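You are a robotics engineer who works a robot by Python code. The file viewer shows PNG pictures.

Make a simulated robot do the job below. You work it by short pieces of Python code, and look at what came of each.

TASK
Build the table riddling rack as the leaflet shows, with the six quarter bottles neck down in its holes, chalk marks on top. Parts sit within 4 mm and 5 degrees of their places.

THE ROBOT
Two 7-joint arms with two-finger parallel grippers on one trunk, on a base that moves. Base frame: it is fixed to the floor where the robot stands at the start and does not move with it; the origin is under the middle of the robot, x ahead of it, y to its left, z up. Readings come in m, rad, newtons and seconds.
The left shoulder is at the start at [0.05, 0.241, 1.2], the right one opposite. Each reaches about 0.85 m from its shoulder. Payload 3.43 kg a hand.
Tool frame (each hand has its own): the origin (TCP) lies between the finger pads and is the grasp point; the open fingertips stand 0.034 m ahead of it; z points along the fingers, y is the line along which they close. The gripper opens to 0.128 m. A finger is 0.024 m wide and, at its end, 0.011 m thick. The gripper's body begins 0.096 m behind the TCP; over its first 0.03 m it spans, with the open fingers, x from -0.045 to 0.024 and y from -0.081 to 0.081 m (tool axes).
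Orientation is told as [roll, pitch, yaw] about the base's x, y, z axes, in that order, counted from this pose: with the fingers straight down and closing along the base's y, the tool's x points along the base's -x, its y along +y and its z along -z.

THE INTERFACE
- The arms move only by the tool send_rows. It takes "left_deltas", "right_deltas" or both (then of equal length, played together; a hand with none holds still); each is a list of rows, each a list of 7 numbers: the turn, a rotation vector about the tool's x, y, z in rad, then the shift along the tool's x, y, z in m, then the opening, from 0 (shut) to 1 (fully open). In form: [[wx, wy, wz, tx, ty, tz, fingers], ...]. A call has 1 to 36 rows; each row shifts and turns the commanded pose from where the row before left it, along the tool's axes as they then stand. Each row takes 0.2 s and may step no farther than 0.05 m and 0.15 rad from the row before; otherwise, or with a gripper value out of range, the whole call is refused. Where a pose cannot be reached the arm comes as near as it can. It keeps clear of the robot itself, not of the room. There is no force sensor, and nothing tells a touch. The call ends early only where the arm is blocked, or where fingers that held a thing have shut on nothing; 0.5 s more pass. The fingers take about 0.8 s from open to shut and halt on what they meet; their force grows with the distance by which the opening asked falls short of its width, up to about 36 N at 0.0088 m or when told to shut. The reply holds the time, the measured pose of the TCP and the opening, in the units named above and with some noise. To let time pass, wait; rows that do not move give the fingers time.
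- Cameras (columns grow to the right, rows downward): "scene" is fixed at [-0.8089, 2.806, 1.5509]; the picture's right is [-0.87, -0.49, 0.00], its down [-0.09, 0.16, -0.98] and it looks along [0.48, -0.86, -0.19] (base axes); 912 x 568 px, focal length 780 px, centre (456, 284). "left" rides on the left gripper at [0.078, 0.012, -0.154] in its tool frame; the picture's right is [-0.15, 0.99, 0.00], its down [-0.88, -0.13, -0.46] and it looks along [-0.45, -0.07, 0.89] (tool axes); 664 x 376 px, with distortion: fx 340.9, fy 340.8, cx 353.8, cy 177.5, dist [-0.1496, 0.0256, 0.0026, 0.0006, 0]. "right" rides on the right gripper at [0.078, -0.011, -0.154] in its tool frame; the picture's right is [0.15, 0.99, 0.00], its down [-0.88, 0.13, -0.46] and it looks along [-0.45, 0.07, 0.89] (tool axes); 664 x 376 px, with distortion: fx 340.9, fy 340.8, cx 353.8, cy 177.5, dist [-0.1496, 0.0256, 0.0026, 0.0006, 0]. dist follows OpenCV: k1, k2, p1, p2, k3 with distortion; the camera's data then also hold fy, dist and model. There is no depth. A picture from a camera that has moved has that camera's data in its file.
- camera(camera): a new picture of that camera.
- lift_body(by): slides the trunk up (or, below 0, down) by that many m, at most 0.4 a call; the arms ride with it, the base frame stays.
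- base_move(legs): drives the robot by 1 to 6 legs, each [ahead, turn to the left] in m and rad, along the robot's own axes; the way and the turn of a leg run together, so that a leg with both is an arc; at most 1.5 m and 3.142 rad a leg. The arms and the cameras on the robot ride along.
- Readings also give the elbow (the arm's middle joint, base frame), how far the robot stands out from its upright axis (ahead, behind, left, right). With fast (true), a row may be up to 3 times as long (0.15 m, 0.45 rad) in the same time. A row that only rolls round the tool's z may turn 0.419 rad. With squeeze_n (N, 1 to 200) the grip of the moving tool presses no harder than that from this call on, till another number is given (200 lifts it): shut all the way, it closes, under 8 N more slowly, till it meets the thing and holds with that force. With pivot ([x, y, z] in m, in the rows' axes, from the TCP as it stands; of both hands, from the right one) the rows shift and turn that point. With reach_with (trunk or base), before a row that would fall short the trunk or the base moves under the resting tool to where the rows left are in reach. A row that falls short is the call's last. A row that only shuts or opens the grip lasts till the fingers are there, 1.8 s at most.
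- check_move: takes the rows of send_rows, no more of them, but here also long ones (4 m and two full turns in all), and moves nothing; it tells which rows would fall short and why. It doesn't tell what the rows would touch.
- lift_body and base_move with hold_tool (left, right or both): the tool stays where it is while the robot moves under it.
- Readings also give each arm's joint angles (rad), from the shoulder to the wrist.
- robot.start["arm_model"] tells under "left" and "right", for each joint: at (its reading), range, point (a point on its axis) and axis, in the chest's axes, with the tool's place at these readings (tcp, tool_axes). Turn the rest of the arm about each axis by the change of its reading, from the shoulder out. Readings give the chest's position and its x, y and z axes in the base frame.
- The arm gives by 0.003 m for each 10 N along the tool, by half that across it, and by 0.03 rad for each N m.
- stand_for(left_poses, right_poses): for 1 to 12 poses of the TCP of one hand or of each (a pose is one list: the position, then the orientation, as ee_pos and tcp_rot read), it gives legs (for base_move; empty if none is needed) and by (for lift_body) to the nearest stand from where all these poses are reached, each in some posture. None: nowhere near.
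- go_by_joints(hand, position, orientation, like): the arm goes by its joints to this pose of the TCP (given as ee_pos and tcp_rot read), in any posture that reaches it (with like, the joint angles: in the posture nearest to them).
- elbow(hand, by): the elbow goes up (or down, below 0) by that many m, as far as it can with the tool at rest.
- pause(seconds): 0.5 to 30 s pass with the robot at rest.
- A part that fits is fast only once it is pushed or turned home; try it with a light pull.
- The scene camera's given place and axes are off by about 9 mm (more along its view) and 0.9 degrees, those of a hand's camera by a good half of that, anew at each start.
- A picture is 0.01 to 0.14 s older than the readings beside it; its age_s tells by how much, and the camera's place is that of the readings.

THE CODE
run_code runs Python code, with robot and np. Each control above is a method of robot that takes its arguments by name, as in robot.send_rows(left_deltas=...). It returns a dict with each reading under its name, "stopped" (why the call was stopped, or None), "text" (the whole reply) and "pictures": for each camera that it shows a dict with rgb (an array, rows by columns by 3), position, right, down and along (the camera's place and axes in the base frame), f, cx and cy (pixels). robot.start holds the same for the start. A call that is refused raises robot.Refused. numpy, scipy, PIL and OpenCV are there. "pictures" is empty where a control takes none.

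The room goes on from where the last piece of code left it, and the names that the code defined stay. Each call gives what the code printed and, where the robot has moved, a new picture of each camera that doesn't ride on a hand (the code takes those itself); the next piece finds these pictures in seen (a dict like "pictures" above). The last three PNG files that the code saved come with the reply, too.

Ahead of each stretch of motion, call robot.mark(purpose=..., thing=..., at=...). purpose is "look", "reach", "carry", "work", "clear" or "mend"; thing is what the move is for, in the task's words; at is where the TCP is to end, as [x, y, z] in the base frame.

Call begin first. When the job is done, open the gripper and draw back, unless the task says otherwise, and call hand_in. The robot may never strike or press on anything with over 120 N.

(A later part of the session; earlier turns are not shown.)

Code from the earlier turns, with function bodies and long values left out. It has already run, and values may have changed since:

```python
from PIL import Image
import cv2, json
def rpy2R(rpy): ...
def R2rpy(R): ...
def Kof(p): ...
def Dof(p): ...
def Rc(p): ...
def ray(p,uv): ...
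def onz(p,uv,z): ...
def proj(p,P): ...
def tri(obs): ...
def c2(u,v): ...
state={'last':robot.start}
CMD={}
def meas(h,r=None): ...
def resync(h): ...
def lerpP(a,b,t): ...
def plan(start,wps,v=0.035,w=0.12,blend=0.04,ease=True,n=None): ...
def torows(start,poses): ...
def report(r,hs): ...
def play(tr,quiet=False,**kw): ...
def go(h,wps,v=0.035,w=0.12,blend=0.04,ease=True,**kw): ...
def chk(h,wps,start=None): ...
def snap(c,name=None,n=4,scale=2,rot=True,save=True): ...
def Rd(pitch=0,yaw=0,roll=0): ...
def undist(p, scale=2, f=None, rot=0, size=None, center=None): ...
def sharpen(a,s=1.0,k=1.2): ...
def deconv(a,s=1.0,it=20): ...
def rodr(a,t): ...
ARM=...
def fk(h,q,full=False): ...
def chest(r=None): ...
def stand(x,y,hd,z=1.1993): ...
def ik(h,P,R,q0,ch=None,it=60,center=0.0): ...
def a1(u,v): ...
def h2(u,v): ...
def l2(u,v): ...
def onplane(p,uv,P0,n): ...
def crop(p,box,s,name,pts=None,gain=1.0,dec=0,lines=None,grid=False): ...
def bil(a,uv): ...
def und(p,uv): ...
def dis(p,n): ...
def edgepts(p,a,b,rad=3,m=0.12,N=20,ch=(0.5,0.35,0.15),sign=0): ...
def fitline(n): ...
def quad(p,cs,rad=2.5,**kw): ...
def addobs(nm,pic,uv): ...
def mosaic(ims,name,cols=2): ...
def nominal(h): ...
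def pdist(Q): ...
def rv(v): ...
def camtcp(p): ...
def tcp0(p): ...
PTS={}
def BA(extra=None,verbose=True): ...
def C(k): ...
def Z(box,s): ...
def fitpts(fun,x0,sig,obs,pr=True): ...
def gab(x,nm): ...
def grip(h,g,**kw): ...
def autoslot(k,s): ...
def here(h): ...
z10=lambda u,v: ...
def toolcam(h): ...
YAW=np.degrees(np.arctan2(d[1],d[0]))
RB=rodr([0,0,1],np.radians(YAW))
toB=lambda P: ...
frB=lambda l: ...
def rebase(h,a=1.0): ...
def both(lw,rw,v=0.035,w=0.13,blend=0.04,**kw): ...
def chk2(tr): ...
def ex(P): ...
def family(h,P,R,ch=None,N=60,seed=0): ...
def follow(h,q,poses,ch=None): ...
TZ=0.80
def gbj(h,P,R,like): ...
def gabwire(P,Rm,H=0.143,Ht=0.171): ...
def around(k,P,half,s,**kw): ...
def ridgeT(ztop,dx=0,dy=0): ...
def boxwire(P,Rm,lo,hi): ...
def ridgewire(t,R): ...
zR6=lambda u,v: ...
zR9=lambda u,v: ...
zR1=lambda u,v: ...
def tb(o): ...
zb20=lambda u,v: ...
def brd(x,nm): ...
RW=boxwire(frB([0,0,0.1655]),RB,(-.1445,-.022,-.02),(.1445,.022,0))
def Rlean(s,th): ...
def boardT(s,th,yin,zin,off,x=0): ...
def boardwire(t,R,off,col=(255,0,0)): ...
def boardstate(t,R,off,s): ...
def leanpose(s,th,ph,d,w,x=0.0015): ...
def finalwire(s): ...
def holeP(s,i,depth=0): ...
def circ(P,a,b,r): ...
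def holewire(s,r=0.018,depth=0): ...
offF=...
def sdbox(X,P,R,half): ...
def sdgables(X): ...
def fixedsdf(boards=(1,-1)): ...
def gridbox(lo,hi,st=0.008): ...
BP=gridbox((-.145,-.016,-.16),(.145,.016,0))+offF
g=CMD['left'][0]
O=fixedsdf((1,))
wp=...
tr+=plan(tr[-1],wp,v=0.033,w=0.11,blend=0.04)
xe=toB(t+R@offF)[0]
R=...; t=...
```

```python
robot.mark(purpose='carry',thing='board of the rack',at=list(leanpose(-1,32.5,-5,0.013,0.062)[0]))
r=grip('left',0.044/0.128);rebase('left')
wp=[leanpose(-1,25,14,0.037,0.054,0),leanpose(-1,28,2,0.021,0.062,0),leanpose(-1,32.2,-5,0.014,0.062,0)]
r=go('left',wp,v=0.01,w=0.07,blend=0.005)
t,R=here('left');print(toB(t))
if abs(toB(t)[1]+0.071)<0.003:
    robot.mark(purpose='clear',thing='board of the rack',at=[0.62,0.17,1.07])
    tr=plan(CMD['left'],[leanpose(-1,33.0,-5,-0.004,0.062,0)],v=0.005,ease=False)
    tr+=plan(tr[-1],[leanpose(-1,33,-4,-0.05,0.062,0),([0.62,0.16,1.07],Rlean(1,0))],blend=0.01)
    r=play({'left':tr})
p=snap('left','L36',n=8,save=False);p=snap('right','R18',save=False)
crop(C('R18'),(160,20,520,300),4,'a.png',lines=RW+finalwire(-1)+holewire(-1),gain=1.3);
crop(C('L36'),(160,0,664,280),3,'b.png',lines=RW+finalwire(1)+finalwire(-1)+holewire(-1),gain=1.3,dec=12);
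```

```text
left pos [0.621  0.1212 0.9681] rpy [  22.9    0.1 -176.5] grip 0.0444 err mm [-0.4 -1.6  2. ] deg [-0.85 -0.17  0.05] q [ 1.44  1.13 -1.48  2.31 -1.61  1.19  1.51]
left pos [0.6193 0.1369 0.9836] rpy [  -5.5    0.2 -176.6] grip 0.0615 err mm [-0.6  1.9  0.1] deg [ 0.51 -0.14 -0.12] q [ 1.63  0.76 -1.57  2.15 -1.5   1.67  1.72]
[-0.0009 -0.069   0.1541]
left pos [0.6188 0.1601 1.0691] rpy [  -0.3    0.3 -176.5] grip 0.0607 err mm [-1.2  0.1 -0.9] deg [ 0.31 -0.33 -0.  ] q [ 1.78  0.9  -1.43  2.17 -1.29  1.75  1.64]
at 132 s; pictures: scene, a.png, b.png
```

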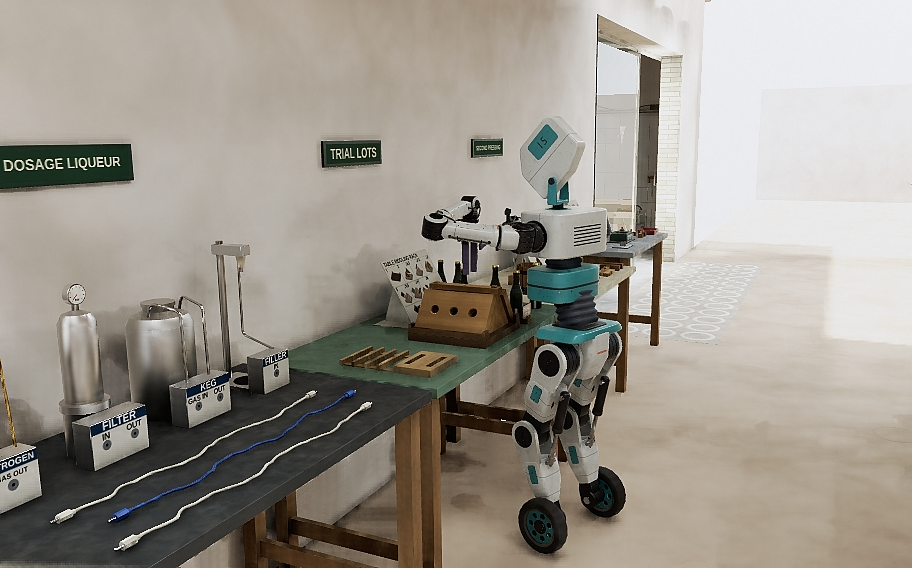

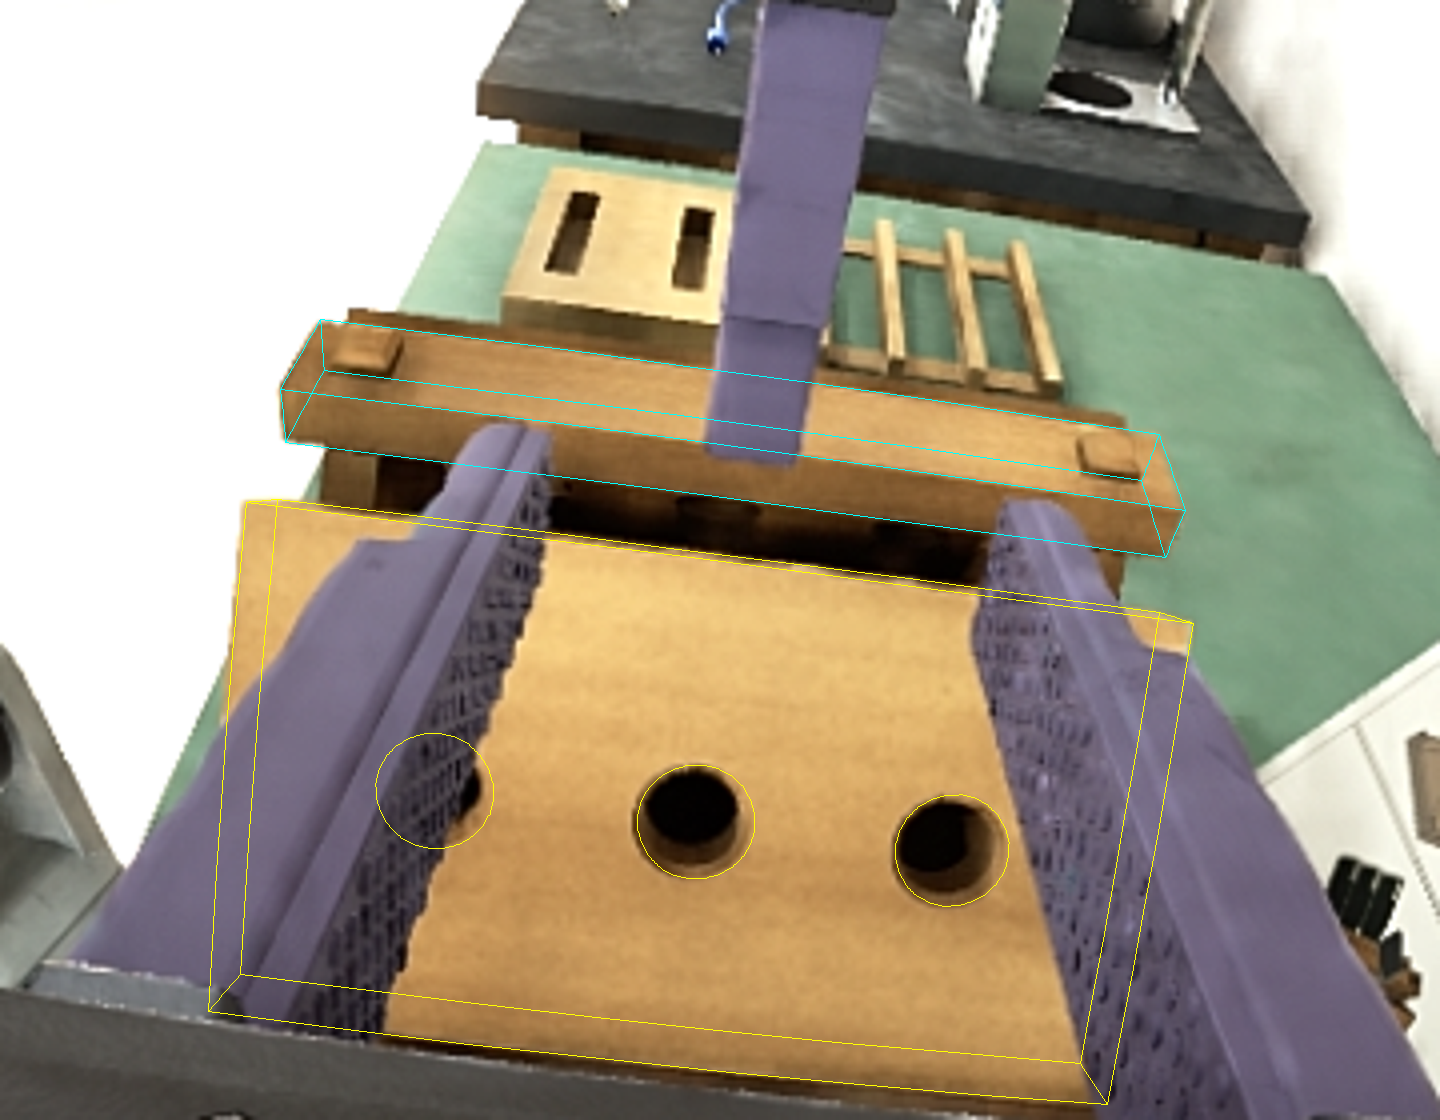

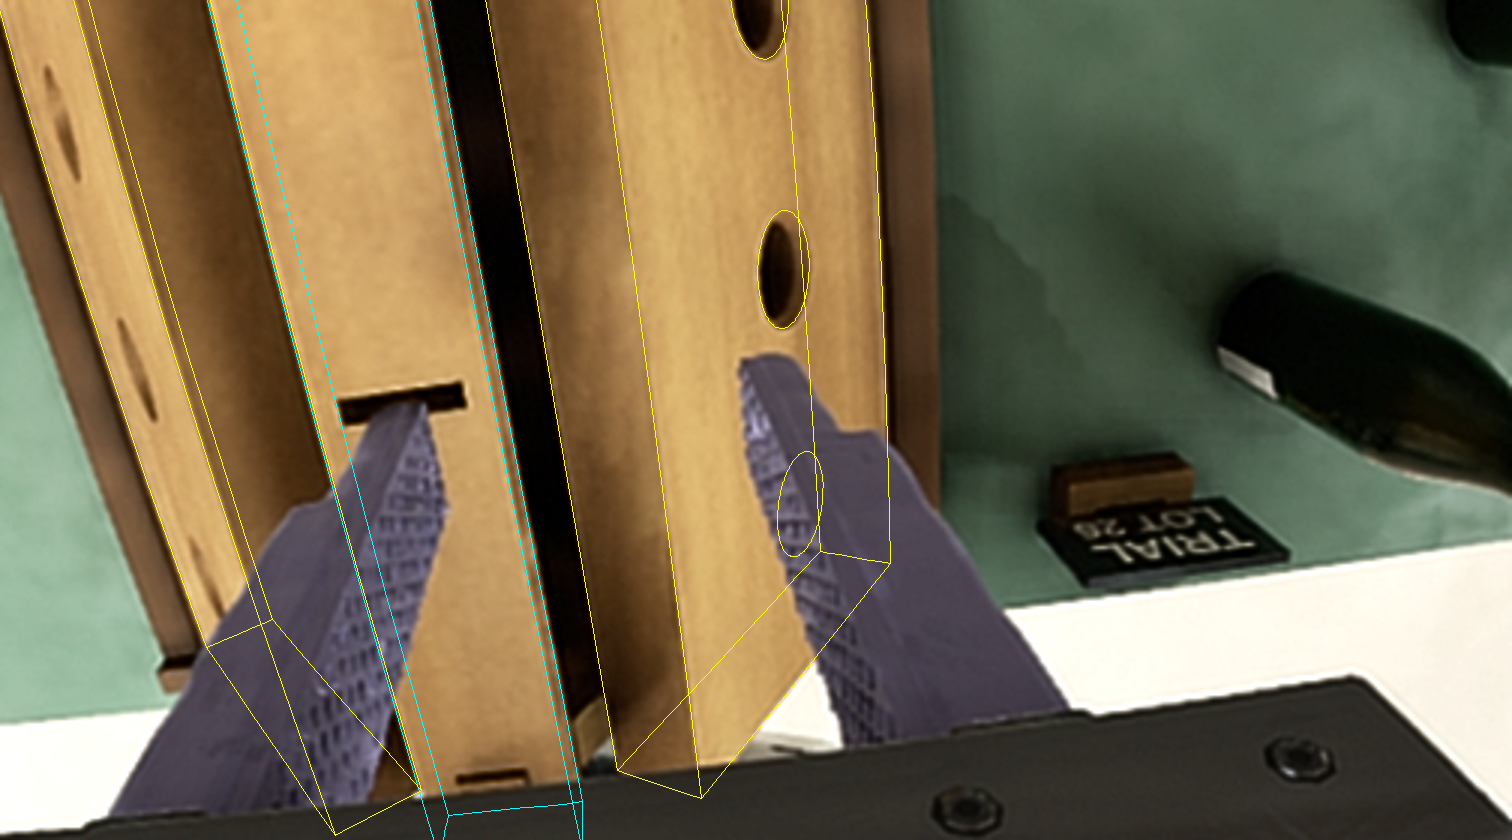

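```python
addobs('capD','L2',l2(1528,597));addobs('capD','R6',h2(227,126));addobs('capD','R7',h2(600,158));addobs('capC','R6',h2(437,332));addobs('capE','R7',h2(906,31))
addobs('leafBL','R7',h2(264,118));addobs('leafBL','R6',h2(49,85));addobs('leafBR','R6',h2(509,98));addobs('leafBR','R8',h2(1303,64))
addobs('capF','R2',h2(1237,509));addobs('capF','L22',h2(1018,237))
BA(ex,verbose=False)
BOT={s:PTS['cap'+s].copy() for s in 'ABCDEF'};print(BOT)
def unwrap(k,s,r=0.0275):
    c=C(k);az=np.radians(np.arange(0,360,0.5));zs=np.arange(0.06,-0.005,-0.0005);A_,Z_=np.meshgrid(az,zs)
    n=np.stack([np.cos(A_),np.sin(A_),0*A_],-1);X=n*r+[BOT[s][0],BOT[s][1],TZ];X[...,2]+=Z_
    uv=proj(c,X.reshape(-1,3)).reshape(*A_.shape,2).astype(np.float32);im=cv2.remap(c['rgb'],uv[...,0],uv[...,1],cv2.INTER_CUBIC)
    v=c['position']-X;vis=(v*n).sum(-1)>0;im[~vis]=(0,0,120);return im
from PIL import ImageDraw
ims=[]
for s,ks in dict(A=['L1','R2','L35'],B=['L1','L22','R8'],C=['L22','R8','L3'],D=['L3','L22','R9'],E=['R1','R6','R4'],F=['R3','R4','R2']).items():
    for k in ks:
        u=unwrap(k,s);im=Image.fromarray(u);d=ImageDraw.Draw(im);d.text((2,2),s+' '+k,fill=(255,255,0))
        for a in range(0,360,30): d.text((2*a,118),'|%d'%a,fill=(255,0,0))
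        ims.append(im);g_=u[70:100,:,0].astype(float).mean(0);w=np.where(g_>max(60,0.55*g_.max()))[0]
        if len(w): print(s,k,w.min()/2,w.max()/2,w.mean()/2)
mosaic(ims,'a.png',3)
def sideview(k,s):
    c=C(k);d=BOT[s]-c['position'];d[2]=0;d/=np.linalg.norm(d);e=np.array([d[1],-d[0],0]);U,Zs=np.meshgrid(np.arange(-.04,.04,.0002),np.arange(.21,-.01,-.0002))
    X=U[...,None]*e+[BOT[s][0],BOT[s][1],TZ];X[...,2]+=Zs;uv=proj(c,X.reshape(-1,3)).reshape(*U.shape,2).astype(np.float32)
    im=Image.fromarray(np.clip(cv2.remap(c['rgb'],uv[...,0],uv[...,1],cv2.INTER_CUBIC)*1.5,0,255).astype(np.uint8));d=ImageDraw.Draw(im)
    for z in range(0,210,20): d.line((0,(210-z)*5,400,(210-z)*5),fill=(255,0,0));d.text((0,(210-z)*5),str(z),fill=(255,255,0))
    for x in range(50,400,50): d.line((x,0,x,1100),fill=(255,0,0))
    return im
mosaic([sideview('L3','D'),sideview('L3','E'),sideview('L22','B'),sideview('L22','C')],'b.png',4)
```

```text
{'A': array([ 0.5612, -0.3571,  1.0006]), 'B': array([ 0.5574, -0.1407,  1.0009]), 'C': array([ 0.701 , -0.229 ,  1.0007]), 'D': array([ 0.7852, -0.0955,  1.0014]), 'E': array([ 0.9004, -0.249 ,  1.0007]), 'F': array([ 0.9963, -0.2562,  0.9995])}
A L1 91.0 118.0 104.5
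A R2 95.5 122.0 108.75
A L35 92.5 162.5 124.43258426966293
B L1 98.0 125.5 111.75
B L22 100.0 173.5 132.6067415730337
B R8 101.5 164.0 125.0
C L22 44.0 71.0 57.5
C R8 48.5 71.5 60.0
C L3 31.0 66.5 48.75
D L3 108.0 134.0 121.0
D L22 109.0 136.0 122.5
D R9 112.0 136.5 124.25
E R1 211.5 238.5 225.0
E R6 209.5 234.5 222.0
E R4 203.0 231.0 217.0
F R3 265.0 275.5 270.25
F R2 127.5 139.0 133.25
at 132 s; pictures: b.png
```

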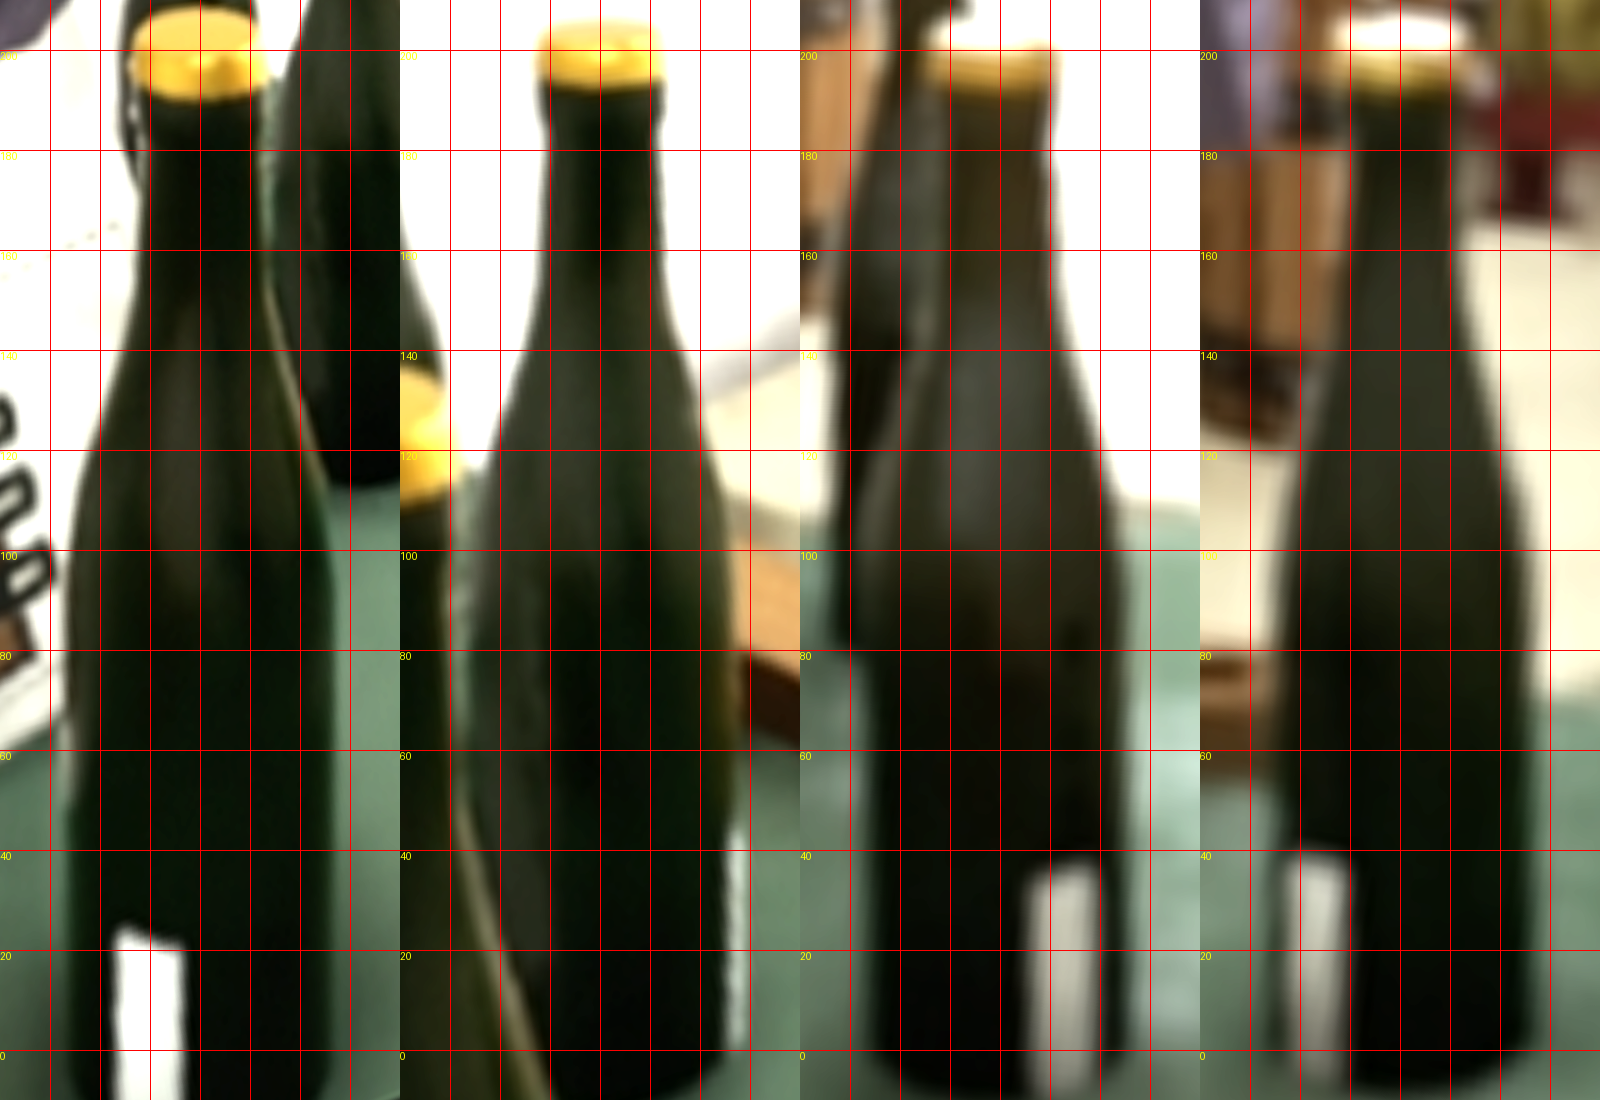

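View /workdir/runs/start0/a.png

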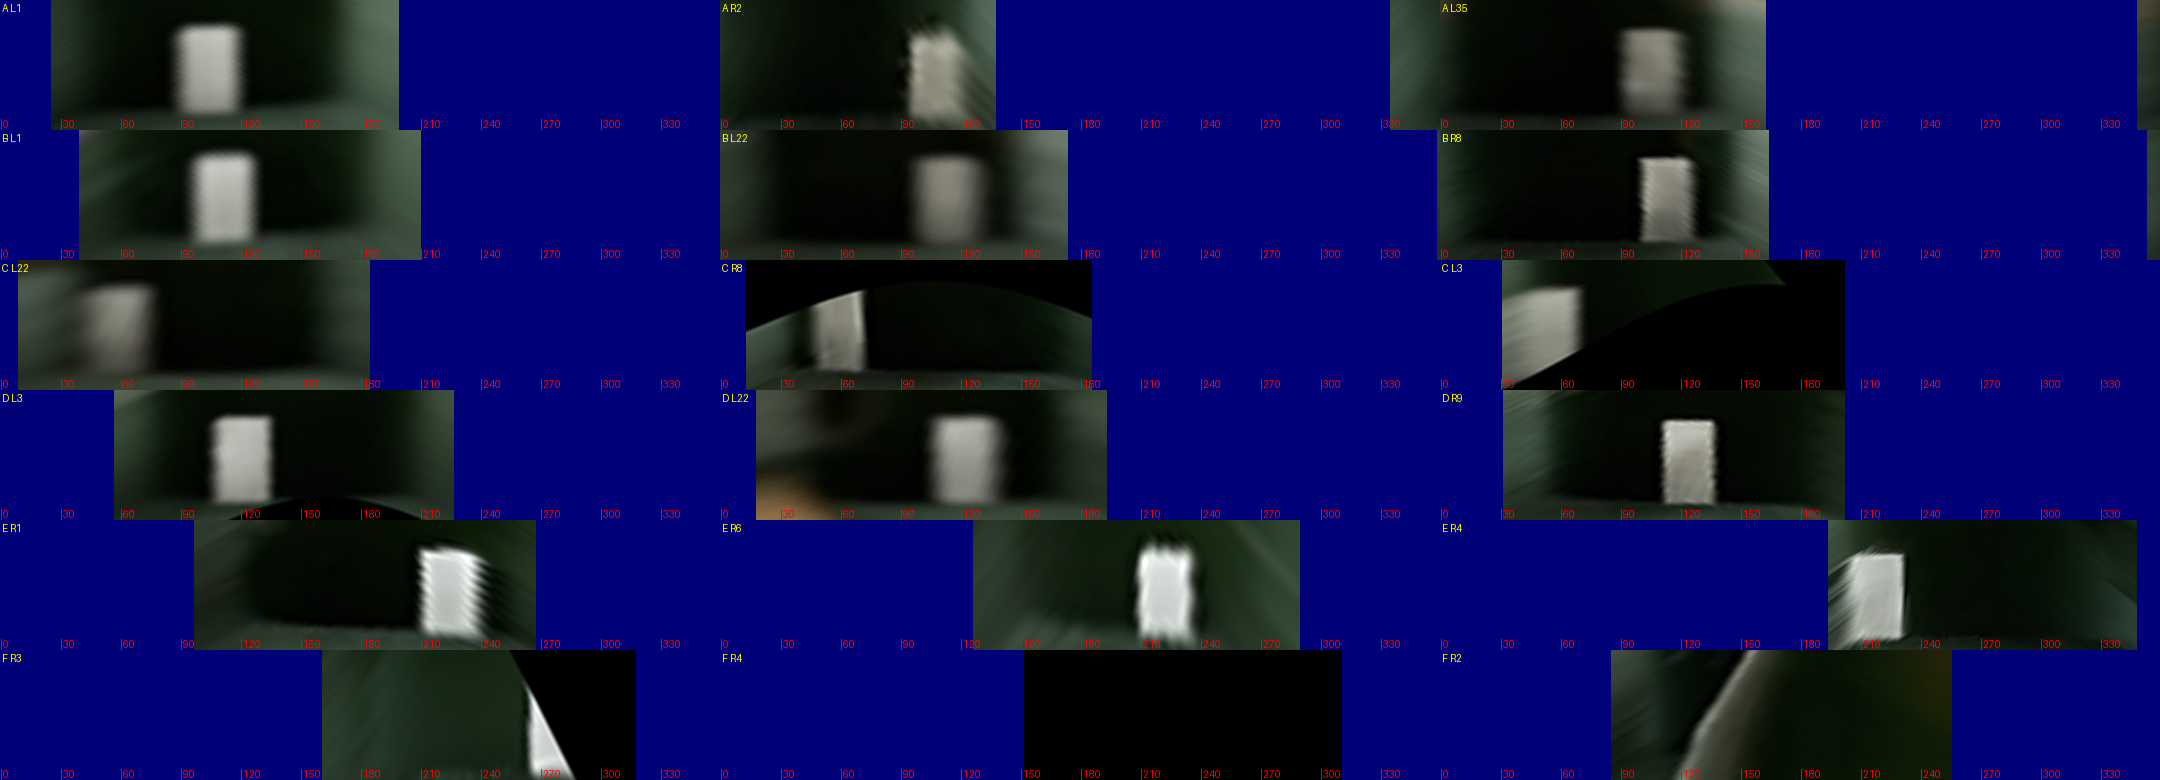

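```python
MARK=dict(A=105,B=113,C=59,D=122,E=221,F=278)
PZ=np.array([0,.092,.11,.125,.14,.152,.182,.19,.201]);PR=np.array([.027,.027,.0245,.0205,.0155,.013,.0115,.0135,.0135])
def sdbottle(X,P,a):
    v=X-P;z=v@a;rr=np.sqrt(np.maximum((v*v).sum(-1)-z*z,0));dr=rr-np.interp(z,PZ,PR);dz=np.maximum(-z,z-.201)
    return np.hypot(np.maximum(dr,0),np.maximum(dz,0))+np.minimum(np.maximum(dr,dz),0)
BOTP=np.array([[r*np.cos(t),r*np.sin(t),z] for z in np.linspace(0,.201,12) for r in [np.interp(z,PZ,PR)] for t in np.arange(0,6.28,.785)])
def mul(A_,B_): return A_[0]+A_[1]@B_[0],A_[1]@B_[1]
def inv(A_): return -A_[1].T@A_[0],A_[1].T
def bframe(P,a,m):
    a=np.array(a,float)/np.linalg.norm(a);m=np.array(m,float);m=m-a*(m@a);m/=np.linalg.norm(m);return np.array(P,float),np.array([m,np.cross(a,m),a]).T
def standing(s): return bframe([BOT[s][0],BOT[s][1],TZ],[0,0,1],[np.cos(np.radians(MARK[s])),np.sin(np.radians(MARK[s])),0])
HX={1:-0.0006,-1:-0.0009}
def inhole(s,i,depth):
    P,u,n=holeP(s,i);return bframe(P+RB[:,0]*HX[s]+n*(0.201-depth),-n,u)
def pickG(psi,beta=35,flip=1,zc=0.083):
    p_,b=np.radians([psi,beta]);hs=np.array([np.cos(p_),np.sin(p_),0]);z=-(np.sin(b)*hs+[0,0,np.cos(b)]);x=flip*(-np.cos(b)*hs+[0,0,np.sin(b)])
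    return np.array([0,0,zc])-0.012*z,np.array([x,np.cross(z,x),z]).T
def recvG(z=0.016,flip=1): return np.array([0,0,z]),np.diag([flip,flip,1.])
WHERE={s:standing(s) for s in MARK}
# leaflet
cR11=C('R11');TL=onplane(cR11,h2(1220,229),PTS['leafBL'],PTS['leafBR']-PTS['leafBL']);print('leaflet TL',TL)
e1=PTS['leafBR']-PTS['leafBL'];e2=TL-PTS['leafBL'];LR=np.array([e1/np.linalg.norm(e1),e2/np.linalg.norm(e2),np.cross(e1,e2)/np.linalg.norm(np.cross(e1,e2))]).T
LC=PTS['leafBL']+e1/2+e2/2;LH=[np.linalg.norm(e1)/2+.003,np.linalg.norm(e2)/2+.003,.004]
print('table back',onz(cR11,h2(985,178),TZ),onz(C('R3'),h2(352,60),TZ))
print('slate',tri([(C('R1'),h2(1168,137)),(C('L1'),h2(486,197)),(C('L36'),Z((160,0),3)(1088,588))]),tri([(C('L1'),h2(346,246)),(C('L36'),Z((160,0),3)(1292,562))]))
def scene(skip=()):
    O=fixedsdf();O['table']=lambda X:sdbox(X,frB([0.135,0,-0.05]),RB,[.335,2,.02]);O['leaflet']=lambda X:sdbox(X,LC,LR,LH)
    O['wall']=lambda X:0.46-toB(X)[...,0]
    if 'slate' not in skip: O['slate']=lambda X:sdbox(X,np.array([0.493,-0.082,0.84]),RB,[.016,.045,.04])
    for s,T_ in WHERE.items():
        if s not in skip: O['bottle'+s]=lambda X,T_=T_:sdbottle(X,T_[0],T_[1][:,2])
    return O
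HB=np.vstack([gridbox((-.024,-.083,-.165),(.026,.083,-.096),.016),gridbox((-.047,-.045,-.17),(-.024,.045,-.096),.016),gridbox((.03,-.036,-.195),(.112,.036,-.135),.018),[[.042*np.cos(t),.042*np.sin(t),z] for z in(-.17,-.2,-.23) for t in np.arange(0,6.28,.52)]])
FP=np.vstack([gridbox((-.012,0,-.01),(.012,.0115,.034),.011),gridbox((-.012,0,-.096),(.012,.017,-.01),.012)])
def handpts(w):
    f=FP+[0,w/2,0];return np.vstack([HB,f,f*[1,-1,1]])
def armpts(h,q,ch):
    pts=ch[0]+fk(h,q,True)[2]@ch[1].T;return np.vstack([np.linspace(pts[2],pts[3],5),np.linspace(pts[3],pts[5],8)])
def clear(h,tr,O,held=None,qs=None,ch=None):
    out={}
    def upd(tag,X,rad=0):
        for k,f in O.items():
            d=f(X).min(-1)-rad;i=int(d.argmin())
            if tag not in out or d[i]<out[tag][0]: out[tag]=(round(float(d[i]),3),k,i)
    upd('hand',np.array([P[0]+handpts(max(P[2]*.128,.054 if held is not None else 0))@P[1].T for P in tr]))
    if held is not None:
        bp=held[0]+BOTP@held[1].T;upd('held',np.array([P[0]+bp@P[1].T for P in tr]))
    if qs is not None: upd('arm',np.array([armpts(h,q[:7],ch or chest()) for q in qs]),0.05)
    return out
CH8=stand(0.2296,0.0666,8)
def handT(side,roll,az=0,el=0,x=0.60,y=None,z=1.13):
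    # bottle level, base toward the receiver; roll: mark turned from the top toward the robot
    a=rodr([0,0,1],np.radians(az+YAW))@np.array([0,-side*np.cos(np.radians(el)),np.sin(np.radians(el))])
    T_=bframe([x,(0.25 if side==1 else 0.0) if y is None else y,z],a,[0,0,1]);return T_[0],T_[1]@rodr([0,0,1],np.radians(side*roll))
QN={'left':np.array([1.6,0.9,-1.5,1.8,-0.6,1.2,-1.2]),'right':np.array([1.5,0.8,-1.3,1.8,-0.6,1.1,-1.1])}
def ikfree7(h,T_,ch,q0=None):
    best=None
    for q7 in(-2.2,0,2.2):
        q=(QN[h] if q0 is None else np.array(q0)).copy();q[6]=q7;q,e=ik(h,T_[0],T_[1],q,ch);cost=e*1000+np.abs(q[:6]-(QN[h] if q0 is None else np.array(q0))[:6]).sum()
        if best is None or cost<best[0]: best=(cost,q,e)
    return best[1].round(2),round(best[2],3)
for s,side,hs in(('A',1,(140,180,220)),('E',1,(170,200)),('F',1,(170,200)),('D',-1,(120,150)),('B',-1,(90,125)),('C',-1,(110,130))):
    pk='right' if side==1 else 'left'
    for h_ in hs:
        G=pickG(h_-MARK[s]);print(s,h_,'pick',*ikfree7(pk,mul(standing(s),G),CH8,[1.6,1.0,-1.6,1.4,-1.5,1.0,0]))
        for roll in(0,90,-90): print('      roll',roll,*ikfree7(pk,mul(handT(side,roll),G),CH8))
for side,h in((1,'left'),(-1,'right')):
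    for roll in(-90,0,90): print(h,'recv',roll,*ikfree7(h,mul(handT(side,roll),recvG()),CH8))
    for i in(1,-1): print(h,'ins',i,*ikfree7(h,mul(inhole(side,i,-0.015),recvG()),CH8))
```

```text
leaflet TL [0.9807 0.2489 1.0639]
table back [1.0611 0.8712 0.8   ] [ 0.9546 -0.1783  0.8   ]
slate (array([ 0.4733, -0.0209,  0.8687]), [array([ 0.1, -2.9]), array([-5.6,  5.4]), array([-8.8,  0.5])]) (array([ 0.4814, -0.118 ,  0.8746]), [array([-0.9,  0.5]), array([-1.2, -0.1])])
A 140 pick [ 1.4   1.91 -2.05  2.48 -2.74  1.28  1.81] 0.052
      roll 0 [ 1.16  0.65 -0.95  2.39 -2.07  1.1   2.97] 0.0
      roll 90 [ 0.55  0.73 -1.17  2.36 -1.1  -0.41 -0.31] 0.0
      roll -90 [ 1.57  0.63 -1.53  1.65 -0.42  1.05  2.88] 0.0
A 180 pick [ 1.5   2.31 -2.06  2.44 -2.3   0.64  0.55] 0.0
      roll 0 [ 0.68  0.57 -0.91  2.48 -2.83  1.03  2.47] 0.048
      roll 90 [ 0.49  0.64 -1.04  2.01  0.36  0.52 -2.36] 0.0
      roll -90 [ 1.74  0.73 -1.55  1.96 -0.88  0.78  2.82] 0.0
A 220 pick [ 1.52  2.23 -1.96  2.11 -1.24  0.76 -0.95] 0.0
      roll 0 [ 0.95  0.78 -1.54  2.43 -0.91 -0.71 -0.17] 0.0
      roll 90 [ 0.77  0.58 -1.14  1.68  0.04  0.95 -2.53] 0.0
      roll -90 [ 1.12  0.6  -0.86  2.32 -1.91  1.18  2.97] 0.0
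E 170 pick [ 1.47  1.01 -1.78  1.54 -2.2   0.93  1.13] 0.0
      roll 0 [ 1.58  0.64 -1.52  1.68 -0.46  1.03  2.86] 0.0
      roll 90 [ 1.16  0.66 -0.98  2.42 -2.15  1.08  2.97] 0.0
      roll -90 [ 0.86  0.55 -1.14  1.6  -0.06  1.06 -2.62] 0.0
E 200 pick [ 1.41  1.11 -1.71  1.43 -1.72  0.68  0.19] 0.0
      roll 0 [ 1.71  0.72 -1.53  1.91 -0.8   0.83  2.81] 0.0
      roll 90 [ 1.14  0.73 -1.25  2.48 -2.83  0.96  2.94] 0.045
      roll -90 [ 1.02  0.52 -1.14  1.5  -0.29  1.21 -2.82] 0.0
F 170 pick [ 1.45  0.72 -1.76  0.96 -1.92  0.81  0.77] 0.0
      roll 0 [ 1.04  0.52 -1.13  1.5  -0.32  1.22 -2.84] 0.0
      roll 90 [ 1.73  0.73 -1.54  1.94 -0.84  0.8   2.82] 0.0
      roll -90 [ 0.47  0.64 -1.02  2.03  0.39  0.48 -2.36] 0.0
F 200 pick [ 1.36  0.77 -1.59  0.79 -1.41  0.76 -0.27] 0.0
      roll 0 [ 1.48  0.59 -1.56  1.54 -0.18  1.14  2.97] 0.0
      roll 90 [ 1.98  0.77 -1.76  2.2  -1.35  0.51  2.97] 0.0
      roll -90 [ 0.69  0.6  -1.12  1.78  0.14  0.83 -2.46] 0.0
D 120 pick [ 1.34 -0.2  -1.62  0.96 -1.75  0.83 -0.02] 0.0
      roll 0 [ 1.81  0.8  -1.59  2.09 -0.94  0.73  2.59] 0.0
      roll 90 [ 1.48  0.92 -1.86  2.48 -0.57 -0.65  0.25] 0.045
      roll -90 [ 1.51  0.53 -1.68  1.45 -0.02  1.34  2.97] 0.0
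D 150 pick [ 1.4  -0.29 -1.75  1.05 -2.13  0.94  0.9 ] 0.0
      roll 0 [ 1.7   0.69 -1.56  1.81 -0.58  1.    2.63] 0.0
      roll 90 [ 1.41  0.93 -1.42  2.48 -2.54  0.63  2.97] 0.04
      roll -90 [ 1.11  0.52 -1.31  1.45 -0.11  1.33 -2.83] 0.0
B 90 pick [ 1.39 -0.12 -1.77  1.6  -1.79  0.79  0.06] 0.0
      roll 0 [ 1.9   0.87 -1.69  2.28 -1.36  0.52  2.7 ] 0.0
      roll 90 [ 0.54  0.85 -1.08  2.45 -0.69 -0.27 -0.39] 0.0
      roll -90 [ 1.58  0.57 -1.62  1.53 -0.21  1.26  2.83] 0.0
B 125 pick [ 1.64 -0.32 -1.98  1.74 -2.23  0.87  1.31] 0.0
      roll 0 [ 1.76  0.75 -1.56  1.96 -0.75  0.87  2.59] 0.0
      roll 90 [ 1.98  0.82 -2.19  2.48 -0.43 -0.68  0.66] 0.059
      roll -90 [ 1.17  0.5  -1.27  1.43 -0.25  1.38 -2.95] 0.0
C 110 pick [ 1.25 -0.37 -1.57  0.81 -1.86  0.87 -0.04] 0.101
      roll 0 [ 1.63  0.61 -1.59  1.63 -0.36  1.17  2.74] 0.0
      roll 90 [ 1.86  0.9  -1.7   2.42 -1.92  0.47  2.97] 0.0
      roll -90 [ 1.    0.57 -1.33  1.55  0.06  1.21 -2.65] 0.0
C 130 pick [ 1.21 -0.37 -1.57  0.93 -2.24  0.98  0.54] 0.119
      roll 0 [ 1.56  0.56 -1.63  1.51 -0.18  1.28  2.85] 0.0
      roll 90 [ 1.88  0.86 -1.66  2.25 -1.25  0.56  2.66] 0.0
      roll -90 [ 0.9   0.63 -1.34  1.69  0.21  1.06 -2.52] 0.0
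left recv -90 [ 1.25  1.22 -1.41  1.92 -0.08  0.95 -0.12] 0.0
left recv 0 [ 1.36  1.23 -1.55  1.92 -0.03  0.95 -1.74] 0.0
left recv 90 [ 1.44  1.23 -1.64  1.92  0.01  0.95  2.94] 0.0
left ins 1 [ 1.57  1.05 -1.7   0.99 -0.55  1.62 -1.75] 0.0
left ins -1 [ 1.55  1.61 -1.66  1.67 -0.62  1.52 -1.67] 0.0
right recv -90 [ 0.99  1.37 -1.2   2.2  -0.09  0.68 -0.14] 0.0
right recv 0 [ 1.12  1.38 -1.34  2.2  -0.04  0.68 -1.76] 0.0
right recv 90 [ 1.21  1.38 -1.44  2.2  -0.01  0.68  2.92] 0.0
right ins 1 [ 1.52  1.2  -1.62  1.76 -0.71  1.01 -1.25] 0.0
right ins -1 [ 1.44  1.64 -1.59  2.36 -0.82  0.87 -1.14] 0.0
at 132 s; pictures: none, as the robot has not moved
```

```python
def unit(v): return v/np.linalg.norm(v)
def cr(a,b): return np.array([a[1]*b[2]-a[2]*b[1],a[2]*b[0]-a[0]*b[2],a[0]*b[1]-a[1]*b[0]])
ZER={h:fk(h,np.zeros(7),True) for h in ARM}
def pk1(w,u,v):
    u=u-w*(w@u);v=v-w*(w@v);return np.arctan2(w@cr(u,v),u@v)
def dec3(w1,w2,w3,R):
    v=R@w3;c=w1@w2;al=(c*(w2@w3)-w1@v)/(c*c-1);be=(c*(w1@v)-w2@w3)/(c*c-1);x=cr(w1,w2);g2=max(0,(1-al*al-be*be-2*al*be*c)/(x@x));out=[]
    for sg in(1,-1):
        z=al*w1+be*w2+sg*np.sqrt(g2)*x;b=pk1(w2,w3,z);a=pk1(w1,z,v);M=(rodr(w1,a)@rodr(w2,b)).T@R;out.append((a,b,pk1(w3,w2,M@w2)))
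    return out
def aik(h,T_,ch,sw=0.0):
    P=ch[1].T@(T_[0]-ch[0]);R=ch[1].T@T_[1];p0,Rz,pts,ax=ZER[h];S_,E_,W_=pts[1],pts[3],pts[5]
    W=P-R@(Rz.T@(p0-W_));d=np.linalg.norm(W-S_);a,b=np.linalg.norm(E_-S_),np.linalg.norm(W_-E_)
    if d>a+b-0.003: return None
    q4=np.arccos(np.clip((d*d-a*a-b*b)/(2*a*b),-1,1))-pk1(ax[3],E_-S_,W_-E_);R4=rodr(ax[3],q4)
    u0=unit(E_+R4@(W_-E_)-S_);e0=unit(E_-S_-u0*(u0@(E_-S_)));u=(W-S_)/d;s=1 if h=='left' else -1
    eo=unit(s*cr(np.array([0,0,1.]),u));eu=s*cr(u,eo);e=eo*np.cos(sw)+eu*np.sin(sw)
    Rs=np.array([u,e,cr(u,e)]).T@np.array([u0,e0,cr(u0,e0)])
    q123=min(dec3(ax[0],ax[1],ax[2],Rs),key=lambda t:abs(t[0]-1.57))
    q567=max(dec3(ax[4],ax[5],ax[6],(Rs@R4).T@R@Rz.T),key=lambda t:t[1])
    return np.array([*q123,q4,*q567])
def swivel(h,q):
    pts=fk(h,q,True)[2];u=unit(pts[5]-pts[1]);s=1 if h=='left' else -1;eo=unit(s*cr(np.array([0,0,1.]),u));eu=s*cr(u,eo);e=pts[3]-pts[1];return np.arctan2(e@eu,e@eo)
for h in ARM:
    q=np.array(state['last'][h+'_joint angles']);sw=swivel(h,q);print(q,sw,aik(h,meas(h),chest(),sw))
def qpen(h,q):
    if q is None: return 100.
    r_=ARM[h]['rng'];m=np.minimum(q-r_[:,0],r_[:,1]-q);mg=np.array([.3,.2,.3,.2,.5,.2,.55])
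    return 20*np.maximum(mg-m,0).sum()+20*max(0,0.55-q[5])+10*max(0,0.6-q[3])
WT=np.array([.3,1,.3,1,.6,.8,.6])
def searchH(s,side,i,ch,h0,qprev,qrprev,N=2500,seed=0,hr=30):
    pk,rc=('right','left') if side==1 else('left','right');rs=np.random.RandomState(seed);qi=aik(rc,mul(inhole(side,i,-0.015),recvG()),ch)
    lo=np.array([h0-hr,27,-270,-50,-10,.55,.15 if side==1 else -.1,1.10]);hi=np.array([h0+hr,36,270,50,30,.76,.36 if side==1 else .12,1.24])
    def cost(v,ret=False):
        G=pickG(v[0]-MARK[s],v[1]);H=handT(side,*v[2:]);Tp=mul(H,G);Tr=mul(H,recvG())
        q0=aik(pk,mul(standing(s),G),ch);q1=aik(pk,Tp,ch);q2=aik(rc,Tr,ch);c=qpen(pk,q0)+qpen(pk,q1)+qpen(rc,q2)
        if c>=100: return c
        c+=0.5*np.abs(q0-qprev)@WT+1.6*np.abs(q1-q0)@WT+np.abs(q2-qi)@WT+0.7*np.abs(q2-qrprev)@WT+2*np.linalg.norm(H[0]-[.62,.25 if side==1 else 0,1.1])
        for T_ in(Tp,Tr):
            X=T_[0]+HB[::5]@T_[1].T;c+=100*max(0,1.06-X[:,2].min());l=(X-ch[0])@ch[1];c+=100*max(0,0.21-l[np.abs(l[:,1])<0.33,0].min(initial=1))
        return (c,q0,q1,q2,qi) if ret else c
    V=rs.uniform(lo,hi,(N,8));cs=np.array([cost(v) for v in V]);res=[]
    for j in np.argsort(cs)[:4]:
        v,c=V[j],cs[j]
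        for k in range(500):
            w=np.clip(v+(hi-lo)*rs.randn(8)*(0.08 if k<250 else 0.03)*(rs.rand(8)<.5),lo,hi);cw=cost(w)
            if cw<c: v,c=w,cw
        res.append((c,v))
    res.sort(key=lambda t:t[0])
    for c,v in res[:3]:
        print(s,round(c,2),v.round(2))
    for q in cost(res[0][1],True)[1:]: print('    ',q.round(2))
    return res[0][1]
import time;t0=time.time()
qL,qR=[np.array(state['last'][h+'_joint angles']) for h in('left','right')]
vA=searchH('A',1,1,chest(),170,qR,qL,hr=50);print(time.time()-t0)
```

```text
[ 1.784  0.895 -1.429  2.169 -1.288  1.752  1.637] -0.0349579231000515 [ 1.7873  0.8958 -1.4292  2.1651 -1.2865  1.7538  1.6328]
[ 1.192  0.721 -1.108  1.7   -0.686  1.107 -1.161] -0.34461836805981816 [ 1.1966  0.7174 -1.109   1.693  -0.6869  1.1102 -1.1582]
A 10.28 [220.    27.05 221.85 -45.12   9.38   0.66   0.19   1.23]
A 10.31 [220.    29.52 217.07 -50.     7.95   0.67   0.17   1.24]
A 12.26 [219.23  27.   -54.41  -3.33  10.76   0.65   0.21   1.22]
     [ 0.61  1.39 -0.82  1.96 -1.56  1.01 -0.53]
     [ 1.88  0.33 -1.22  1.98 -1.55  0.96 -2.14]
     [ 1.57  1.17 -1.57  1.54  0.16  1.66  0.85]
     [ 1.82  1.8  -1.86  1.32 -0.66  1.65 -1.69]
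3.6607072353363037
at 132 s; pictures: none, as the robot has not moved
```

```python
def pickG(psi,beta=35,flip=1):
    p_,b=np.radians([psi,beta]);hs=np.array([np.cos(p_),np.sin(p_),0]);z=-(np.sin(b)*hs+[0,0,np.cos(b)]);x=flip*(-np.cos(b)*hs+[0,0,np.sin(b)])
    return (np.array([0,0,0.083])-0.012*z if beta>20 else np.array([0,0,0.111])),np.array([x,cr(z,x),z]).T
def searchH(s,side,i,ch,qprev,qrprev,hr=(0,360),br=(27,36),flip=1,N=1500,seed=0,rollr=270):
    pk,rc=('right','left') if side==1 else('left','right');rs=np.random.RandomState(seed);qi=aik(rc,mul(inhole(side,i,-0.015),recvG()),ch)
    lo=np.array([hr[0],br[0],-rollr,-45,-10,.55,.15 if side==1 else -.1,1.10]);hi=np.array([hr[1],br[1],rollr,45,30,.76,.36 if side==1 else .12,1.24])
    St=standing(s)
    def cost(v,ret=False):
        G=pickG(v[0]-MARK[s],v[1],flip);H=handT(side,*v[2:]);Tp=mul(H,G);Tr=mul(H,recvG())
        q0=aik(pk,mul(St,G),ch);q1=aik(pk,Tp,ch);q2=aik(rc,Tr,ch);c=qpen(pk,q0)+qpen(pk,q1)+qpen(rc,q2)
        if c>=100: return c
        pen=c
        c+=0.7*np.abs(q0-qprev)@WT+1.3*np.abs(q1-q0)@WT+np.abs(q2-qi)@WT+0.7*np.abs(q2-qrprev)@WT+2*np.linalg.norm(H[0]-[.62,.25 if side==1 else 0,1.1])
        for T_ in(Tp,Tr):
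            X=T_[0]+HB[::5]@T_[1].T;c+=100*max(0,1.06-X[:,2].min());l=(X-ch[0])@ch[1];c+=100*max(0,0.21-l[np.abs(l[:,1])<0.33,0].min(initial=1))
        return (pen,q0,q1,q2,qi) if ret else c
    V=rs.uniform(lo,hi,(N,8));cs=np.array([cost(v) for v in V]);res=[]
    for j in np.argsort(cs)[:3]:
        v,c=V[j],cs[j]
        for k in range(500):
            w=np.clip(v+(hi-lo)*rs.randn(8)*(0.08 if k<250 else 0.03)*(rs.rand(8)<.5),lo,hi);cw=cost(w)
            if cw<c: v,c=w,cw
        res.append((c,v))
    c,v=min(res,key=lambda t:t[0]);print(s,'flip',flip,round(c,2),v.round(2))
    if c<100:
        o=cost(v,True);print('   pen',round(o[0],2),*[q.round(1) for q in o[1:]])
    return v
for br,flip in(((0,0),1),((27,36),1),((27,36),-1)): searchH('A',1,1,chest(),qR,qL,br=br,flip=flip)
CH10=stand(0.2296,0.0666,10);qLi=np.array([1.57,1.3,-1.7,1.3,-.6,1.6,-1.7]);qRi=np.array([1.5,.8,-1.6,1.3,-.6,1.2,-1.4])
for br in((0,0),(27,36)):
    searchH('E',1,0,CH10,qR,qLi,br=br,hr=(0,360) if br[0]==0 else(165,225))
searchH('F',1,-1,CH10,qR,qLi,hr=(170,225))
for s,i in(('D',1),('B',0),('C',-1)):
    for br in((0,0),(27,36)): searchH(s,-1,i,stand(0.2296,0.0666,-25),qLi,qRi,br=br,hr=(0,360) if br[0]==0 else(60,200))
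```

```text
A flip 1 9.52 [273.45   0.     4.4  -20.23  17.67   0.63   0.32   1.24]
   pen 0.0 [ 1.4  1.1 -1.5  1.9 -1.7  1.5 -1.1] [ 1.8  0.2 -1.3  1.9 -1.7  0.6  0.6] [ 1.8  1.7 -1.9  1.8  0.3  1.6 -1.7] [ 1.8  1.8 -1.9  1.3 -0.7  1.7 -1.7]
A flip 1 8.85 [248.71  32.33 186.98 -45.    18.06   0.66   0.2    1.24]
   pen 0.0 [ 0.9  1.3 -1.1  1.7 -1.2  1.2 -1.3] [ 2.   0.2 -1.2  1.7 -1.2  1.2 -2.3] [ 1.4  1.2 -1.5  1.6  0.3  1.7  1.4] [ 1.8  1.8 -1.9  1.3 -0.7  1.7 -1.7]
A flip -1 9.22 [ 87.55  27.11  16.55 -33.25  -8.18   0.7    0.23   1.21]
   pen 0.0 [ 1.3  0.9 -1.6  2.  -2.1  1.8 -0.7] [ 1.7  0.3 -1.4  2.  -2.   0.6  0.7] [ 1.8  1.2 -1.7  1.4 -0.1  1.7 -1.8] [ 1.8  1.8 -1.9  1.3 -0.7  1.7 -1.7]
E flip 1 7.43 [259.78   0.    24.81  17.95 -10.     0.74   0.36   1.2 ]
   pen 0.0 [ 1.5  0.7 -1.5  0.7 -1.6  1.5 -1.2] [ 1.5  0.2 -1.6  0.7  0.2  1.3  0.3] [ 1.7  1.  -1.6  1.4 -0.2  1.  -1.8] [ 1.4  1.3 -1.4  1.4 -0.7  1.6 -1.6]
E flip 1 6.95 [218.86  32.15  -3.77 -20.5    3.74   0.63   0.3    1.17]
   pen 0.0 [ 1.2  1.1 -1.3  1.3 -1.4  0.9 -0.5] [ 1.8  0.6 -1.4  2.1 -1.7  0.9 -2.4] [ 1.5  0.9 -1.5  1.4  0.   1.6 -1.6] [ 1.4  1.3 -1.4  1.4 -0.7  1.6 -1.6]
F flip 1 7.66 [213.53  34.68  -3.58 -17.65  24.66   0.55   0.36   1.21]
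   pen 0.0 [ 1.3  0.8 -1.5  0.6 -1.2  0.9 -0.7] [ 1.9  0.3 -1.3  1.7 -0.8  0.9 -2.1] [ 1.2  1.2 -1.4  1.7  0.3  1.6 -1.6] [ 0.4  1.5 -0.4  1.6 -0.7  1.5 -1.6]
D flip 1 7.01 [ 12.14   0.    14.84 -31.33 -10.     0.76  -0.1    1.23]
   pen 0.0 [ 1.5  0.2 -1.6  1.1 -1.6  1.5 -1.7] [ 1.5  0.8 -1.5  1.1  0.2  1.4 -0.7] [ 1.7  0.5 -1.5  1.3 -0.3  0.7 -1.4] [ 1.5  0.2 -1.6  1.  -0.7  1.3 -1.4]
D flip 1 7.21 [ 97.23  33.91  -7.07 -22.32 -10.     0.76  -0.1    1.11]
   pen 0.0 [ 1.3  0.7 -1.6  1.6 -1.7  0.8 -0.2] [ 1.5  1.1 -1.6  1.6 -0.5  0.8  1.6] [ 1.5  0.4 -1.6  1.1 -0.2  0.9 -1.4] [ 1.5  0.2 -1.6  1.  -0.7  1.3 -1.4]
B flip 1 7.18 [328.46   0.     8.07 -24.62 -10.     0.71  -0.1    1.18]
   pen 0.0 [ 1.5  0.1 -1.6  1.6 -1.7  1.5 -1.7] [ 1.3  1.1 -1.4  1.5  0.1  1.1 -1.3] [ 1.6  0.6 -1.6  1.5 -0.3  0.8 -1.5] [ 1.5  0.5 -1.6  1.5 -0.7  1.1 -1.3]
B flip 1 7.82 [ 60.4   28.05 -16.14 -23.06  -5.86   0.73  -0.1    1.11]
   pen 0.0 [ 1.4  0.4 -1.7  1.9 -1.6  1.  -0.3] [ 1.5  1.2 -1.5  1.9 -0.5  0.6  1.3] [ 1.5  0.5 -1.6  1.3 -0.1  0.8 -1.3] [ 1.5  0.5 -1.6  1.5 -0.7  1.1 -1.3]
C flip 1 9.98 [  6.5    0.    14.66 -35.97 -10.     0.76  -0.1    1.2 ]
   pen 0.76 [ 1.5 -0.2 -1.6  0.6 -1.6  1.5 -1.7] [ 1.5  0.7 -1.5  0.8  0.1  1.6  0.3] [ 1.6  0.5 -1.5  1.4 -0.4  0.6 -1.4] [ 1.5  0.7 -1.6  1.8 -0.8  1.  -1.2]
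C flip 1 8.53 [ 77.69  29.93   6.92 -31.25  -9.95   0.71  -0.1    1.17]
   pen 0.0 [ 1.4  0.2 -1.6  1.2 -1.5  0.9 -0.4] [ 1.7  0.9 -1.6  1.3 -0.3  1.4  1.9] [ 1.6  0.6 -1.6  1.6 -0.3  0.6 -1.4] [ 1.5  0.7 -1.6  1.8 -0.8  1.  -1.2]
at 132 s; pictures: none, as the robot has not moved
```

```python
for sd in(0,1): vA=searchH('A',1,1,CH10,qR,qL,br=(0,0),rollr=60,seed=sd)
robot.mark(purpose='reach',thing='quarter bottle',at=[0.561,-0.357,0.911])
r=robot.base_move(legs=[[0,0.45]],hold_tool='right');state['last']=r;print(r['text'],r['stopped'])
rebase('left');rebase('right')
qL,qR=[np.array(state['last'][h+'_joint angles']) for h in('left','right')]
print(swivel('left',qL),swivel('right',qR))
for sd in(0,1): vA=searchH('A',1,1,chest(),qR,qL,br=(0,0),rollr=60,seed=sd)
```

```text
A flip 1 10.65 [272.35   0.    -1.79 -15.77  20.34   0.65   0.29   1.19]
   pen 0.0 [ 1.8  1.9 -1.9  2.2 -1.7  1.5 -1.2] [ 1.8  0.8 -1.4  2.2 -1.7  0.6  0.7] [ 1.4  0.9 -1.5  1.3  0.3  1.5 -1.7] [ 1.5  1.  -1.5  0.9 -0.7  1.7 -1.7]
A flip 1 10.66 [271.21   0.    -1.56 -15.25  21.04   0.65   0.29   1.17]
   pen 0.0 [ 1.8  1.9 -1.9  2.2 -1.7  1.5 -1.1] [ 1.8  0.8 -1.4  2.2 -1.7  0.6  0.7] [ 1.3  0.9 -1.5  1.3  0.2  1.5 -1.7] [ 1.5  1.  -1.5  0.9 -0.7  1.7 -1.7]
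clock: 136.7
left_ee_pos: [0.5413, 0.3154, 1.07]
left_tcp_rot: [-0.007, 0.003, -2.633]
left_grip_width: 0.0607
left_joint angles: [1.78, 0.892, -1.422, 2.168, -1.286, 1.756, 1.646]
left_elbow: [0.4005, 0.5716, 1.2456]
right_ee_pos: [0.626, -0.0471, 1.1207]
right_tcp_rot: [-0.012, 1.309, -1.547]
right_grip_width: 0.0637
right_joint angles: [0.853, 1.545, -0.904, 2.117, -0.353, 0.888, -1.393]
right_elbow: [0.4018, -0.4633, 1.1933]
trunk travel left (down, up): [-0.371, 0.031]
robot x, y, heading: [0.2285, 0.0666, 0.173]
stands out: [0.447, 0.28, 0.532, 0.612]
chest position: [0.2296, 0.0664, 1.1987]
chest axes: [[0.9852, 0.1713, 0.0], [-0.1713, 0.9852, 0.0], [0.0, 0.0, 1.0]] None
-0.03868702567380482 0.011569931245148208
A flip 1 10.17 [285.29   0.     0.43 -16.59  18.88   0.66   0.29   1.2 ]
   pen 0.0 [ 1.8  1.9 -1.9  2.2 -1.7  1.5 -1.4] [ 1.8  0.8 -1.4  2.2 -1.7  0.6  0.5] [ 1.4  0.8 -1.5  1.3  0.3  1.5 -1.7] [ 1.5  1.  -1.5  0.9 -0.7  1.7 -1.7]
A flip 1 10.18 [286.34   0.    -1.35 -16.17  20.26   0.66   0.29   1.19]
   pen 0.0 [ 1.8  1.9 -1.9  2.2 -1.7  1.5 -1.4] [ 1.8  0.8 -1.4  2.2 -1.7  0.6  0.5] [ 1.4  0.8 -1.5  1.3  0.3  1.5 -1.7] [ 1.5  1.  -1.5  0.9 -0.7  1.7 -1.7]
at 137 s; pictures: scene
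```

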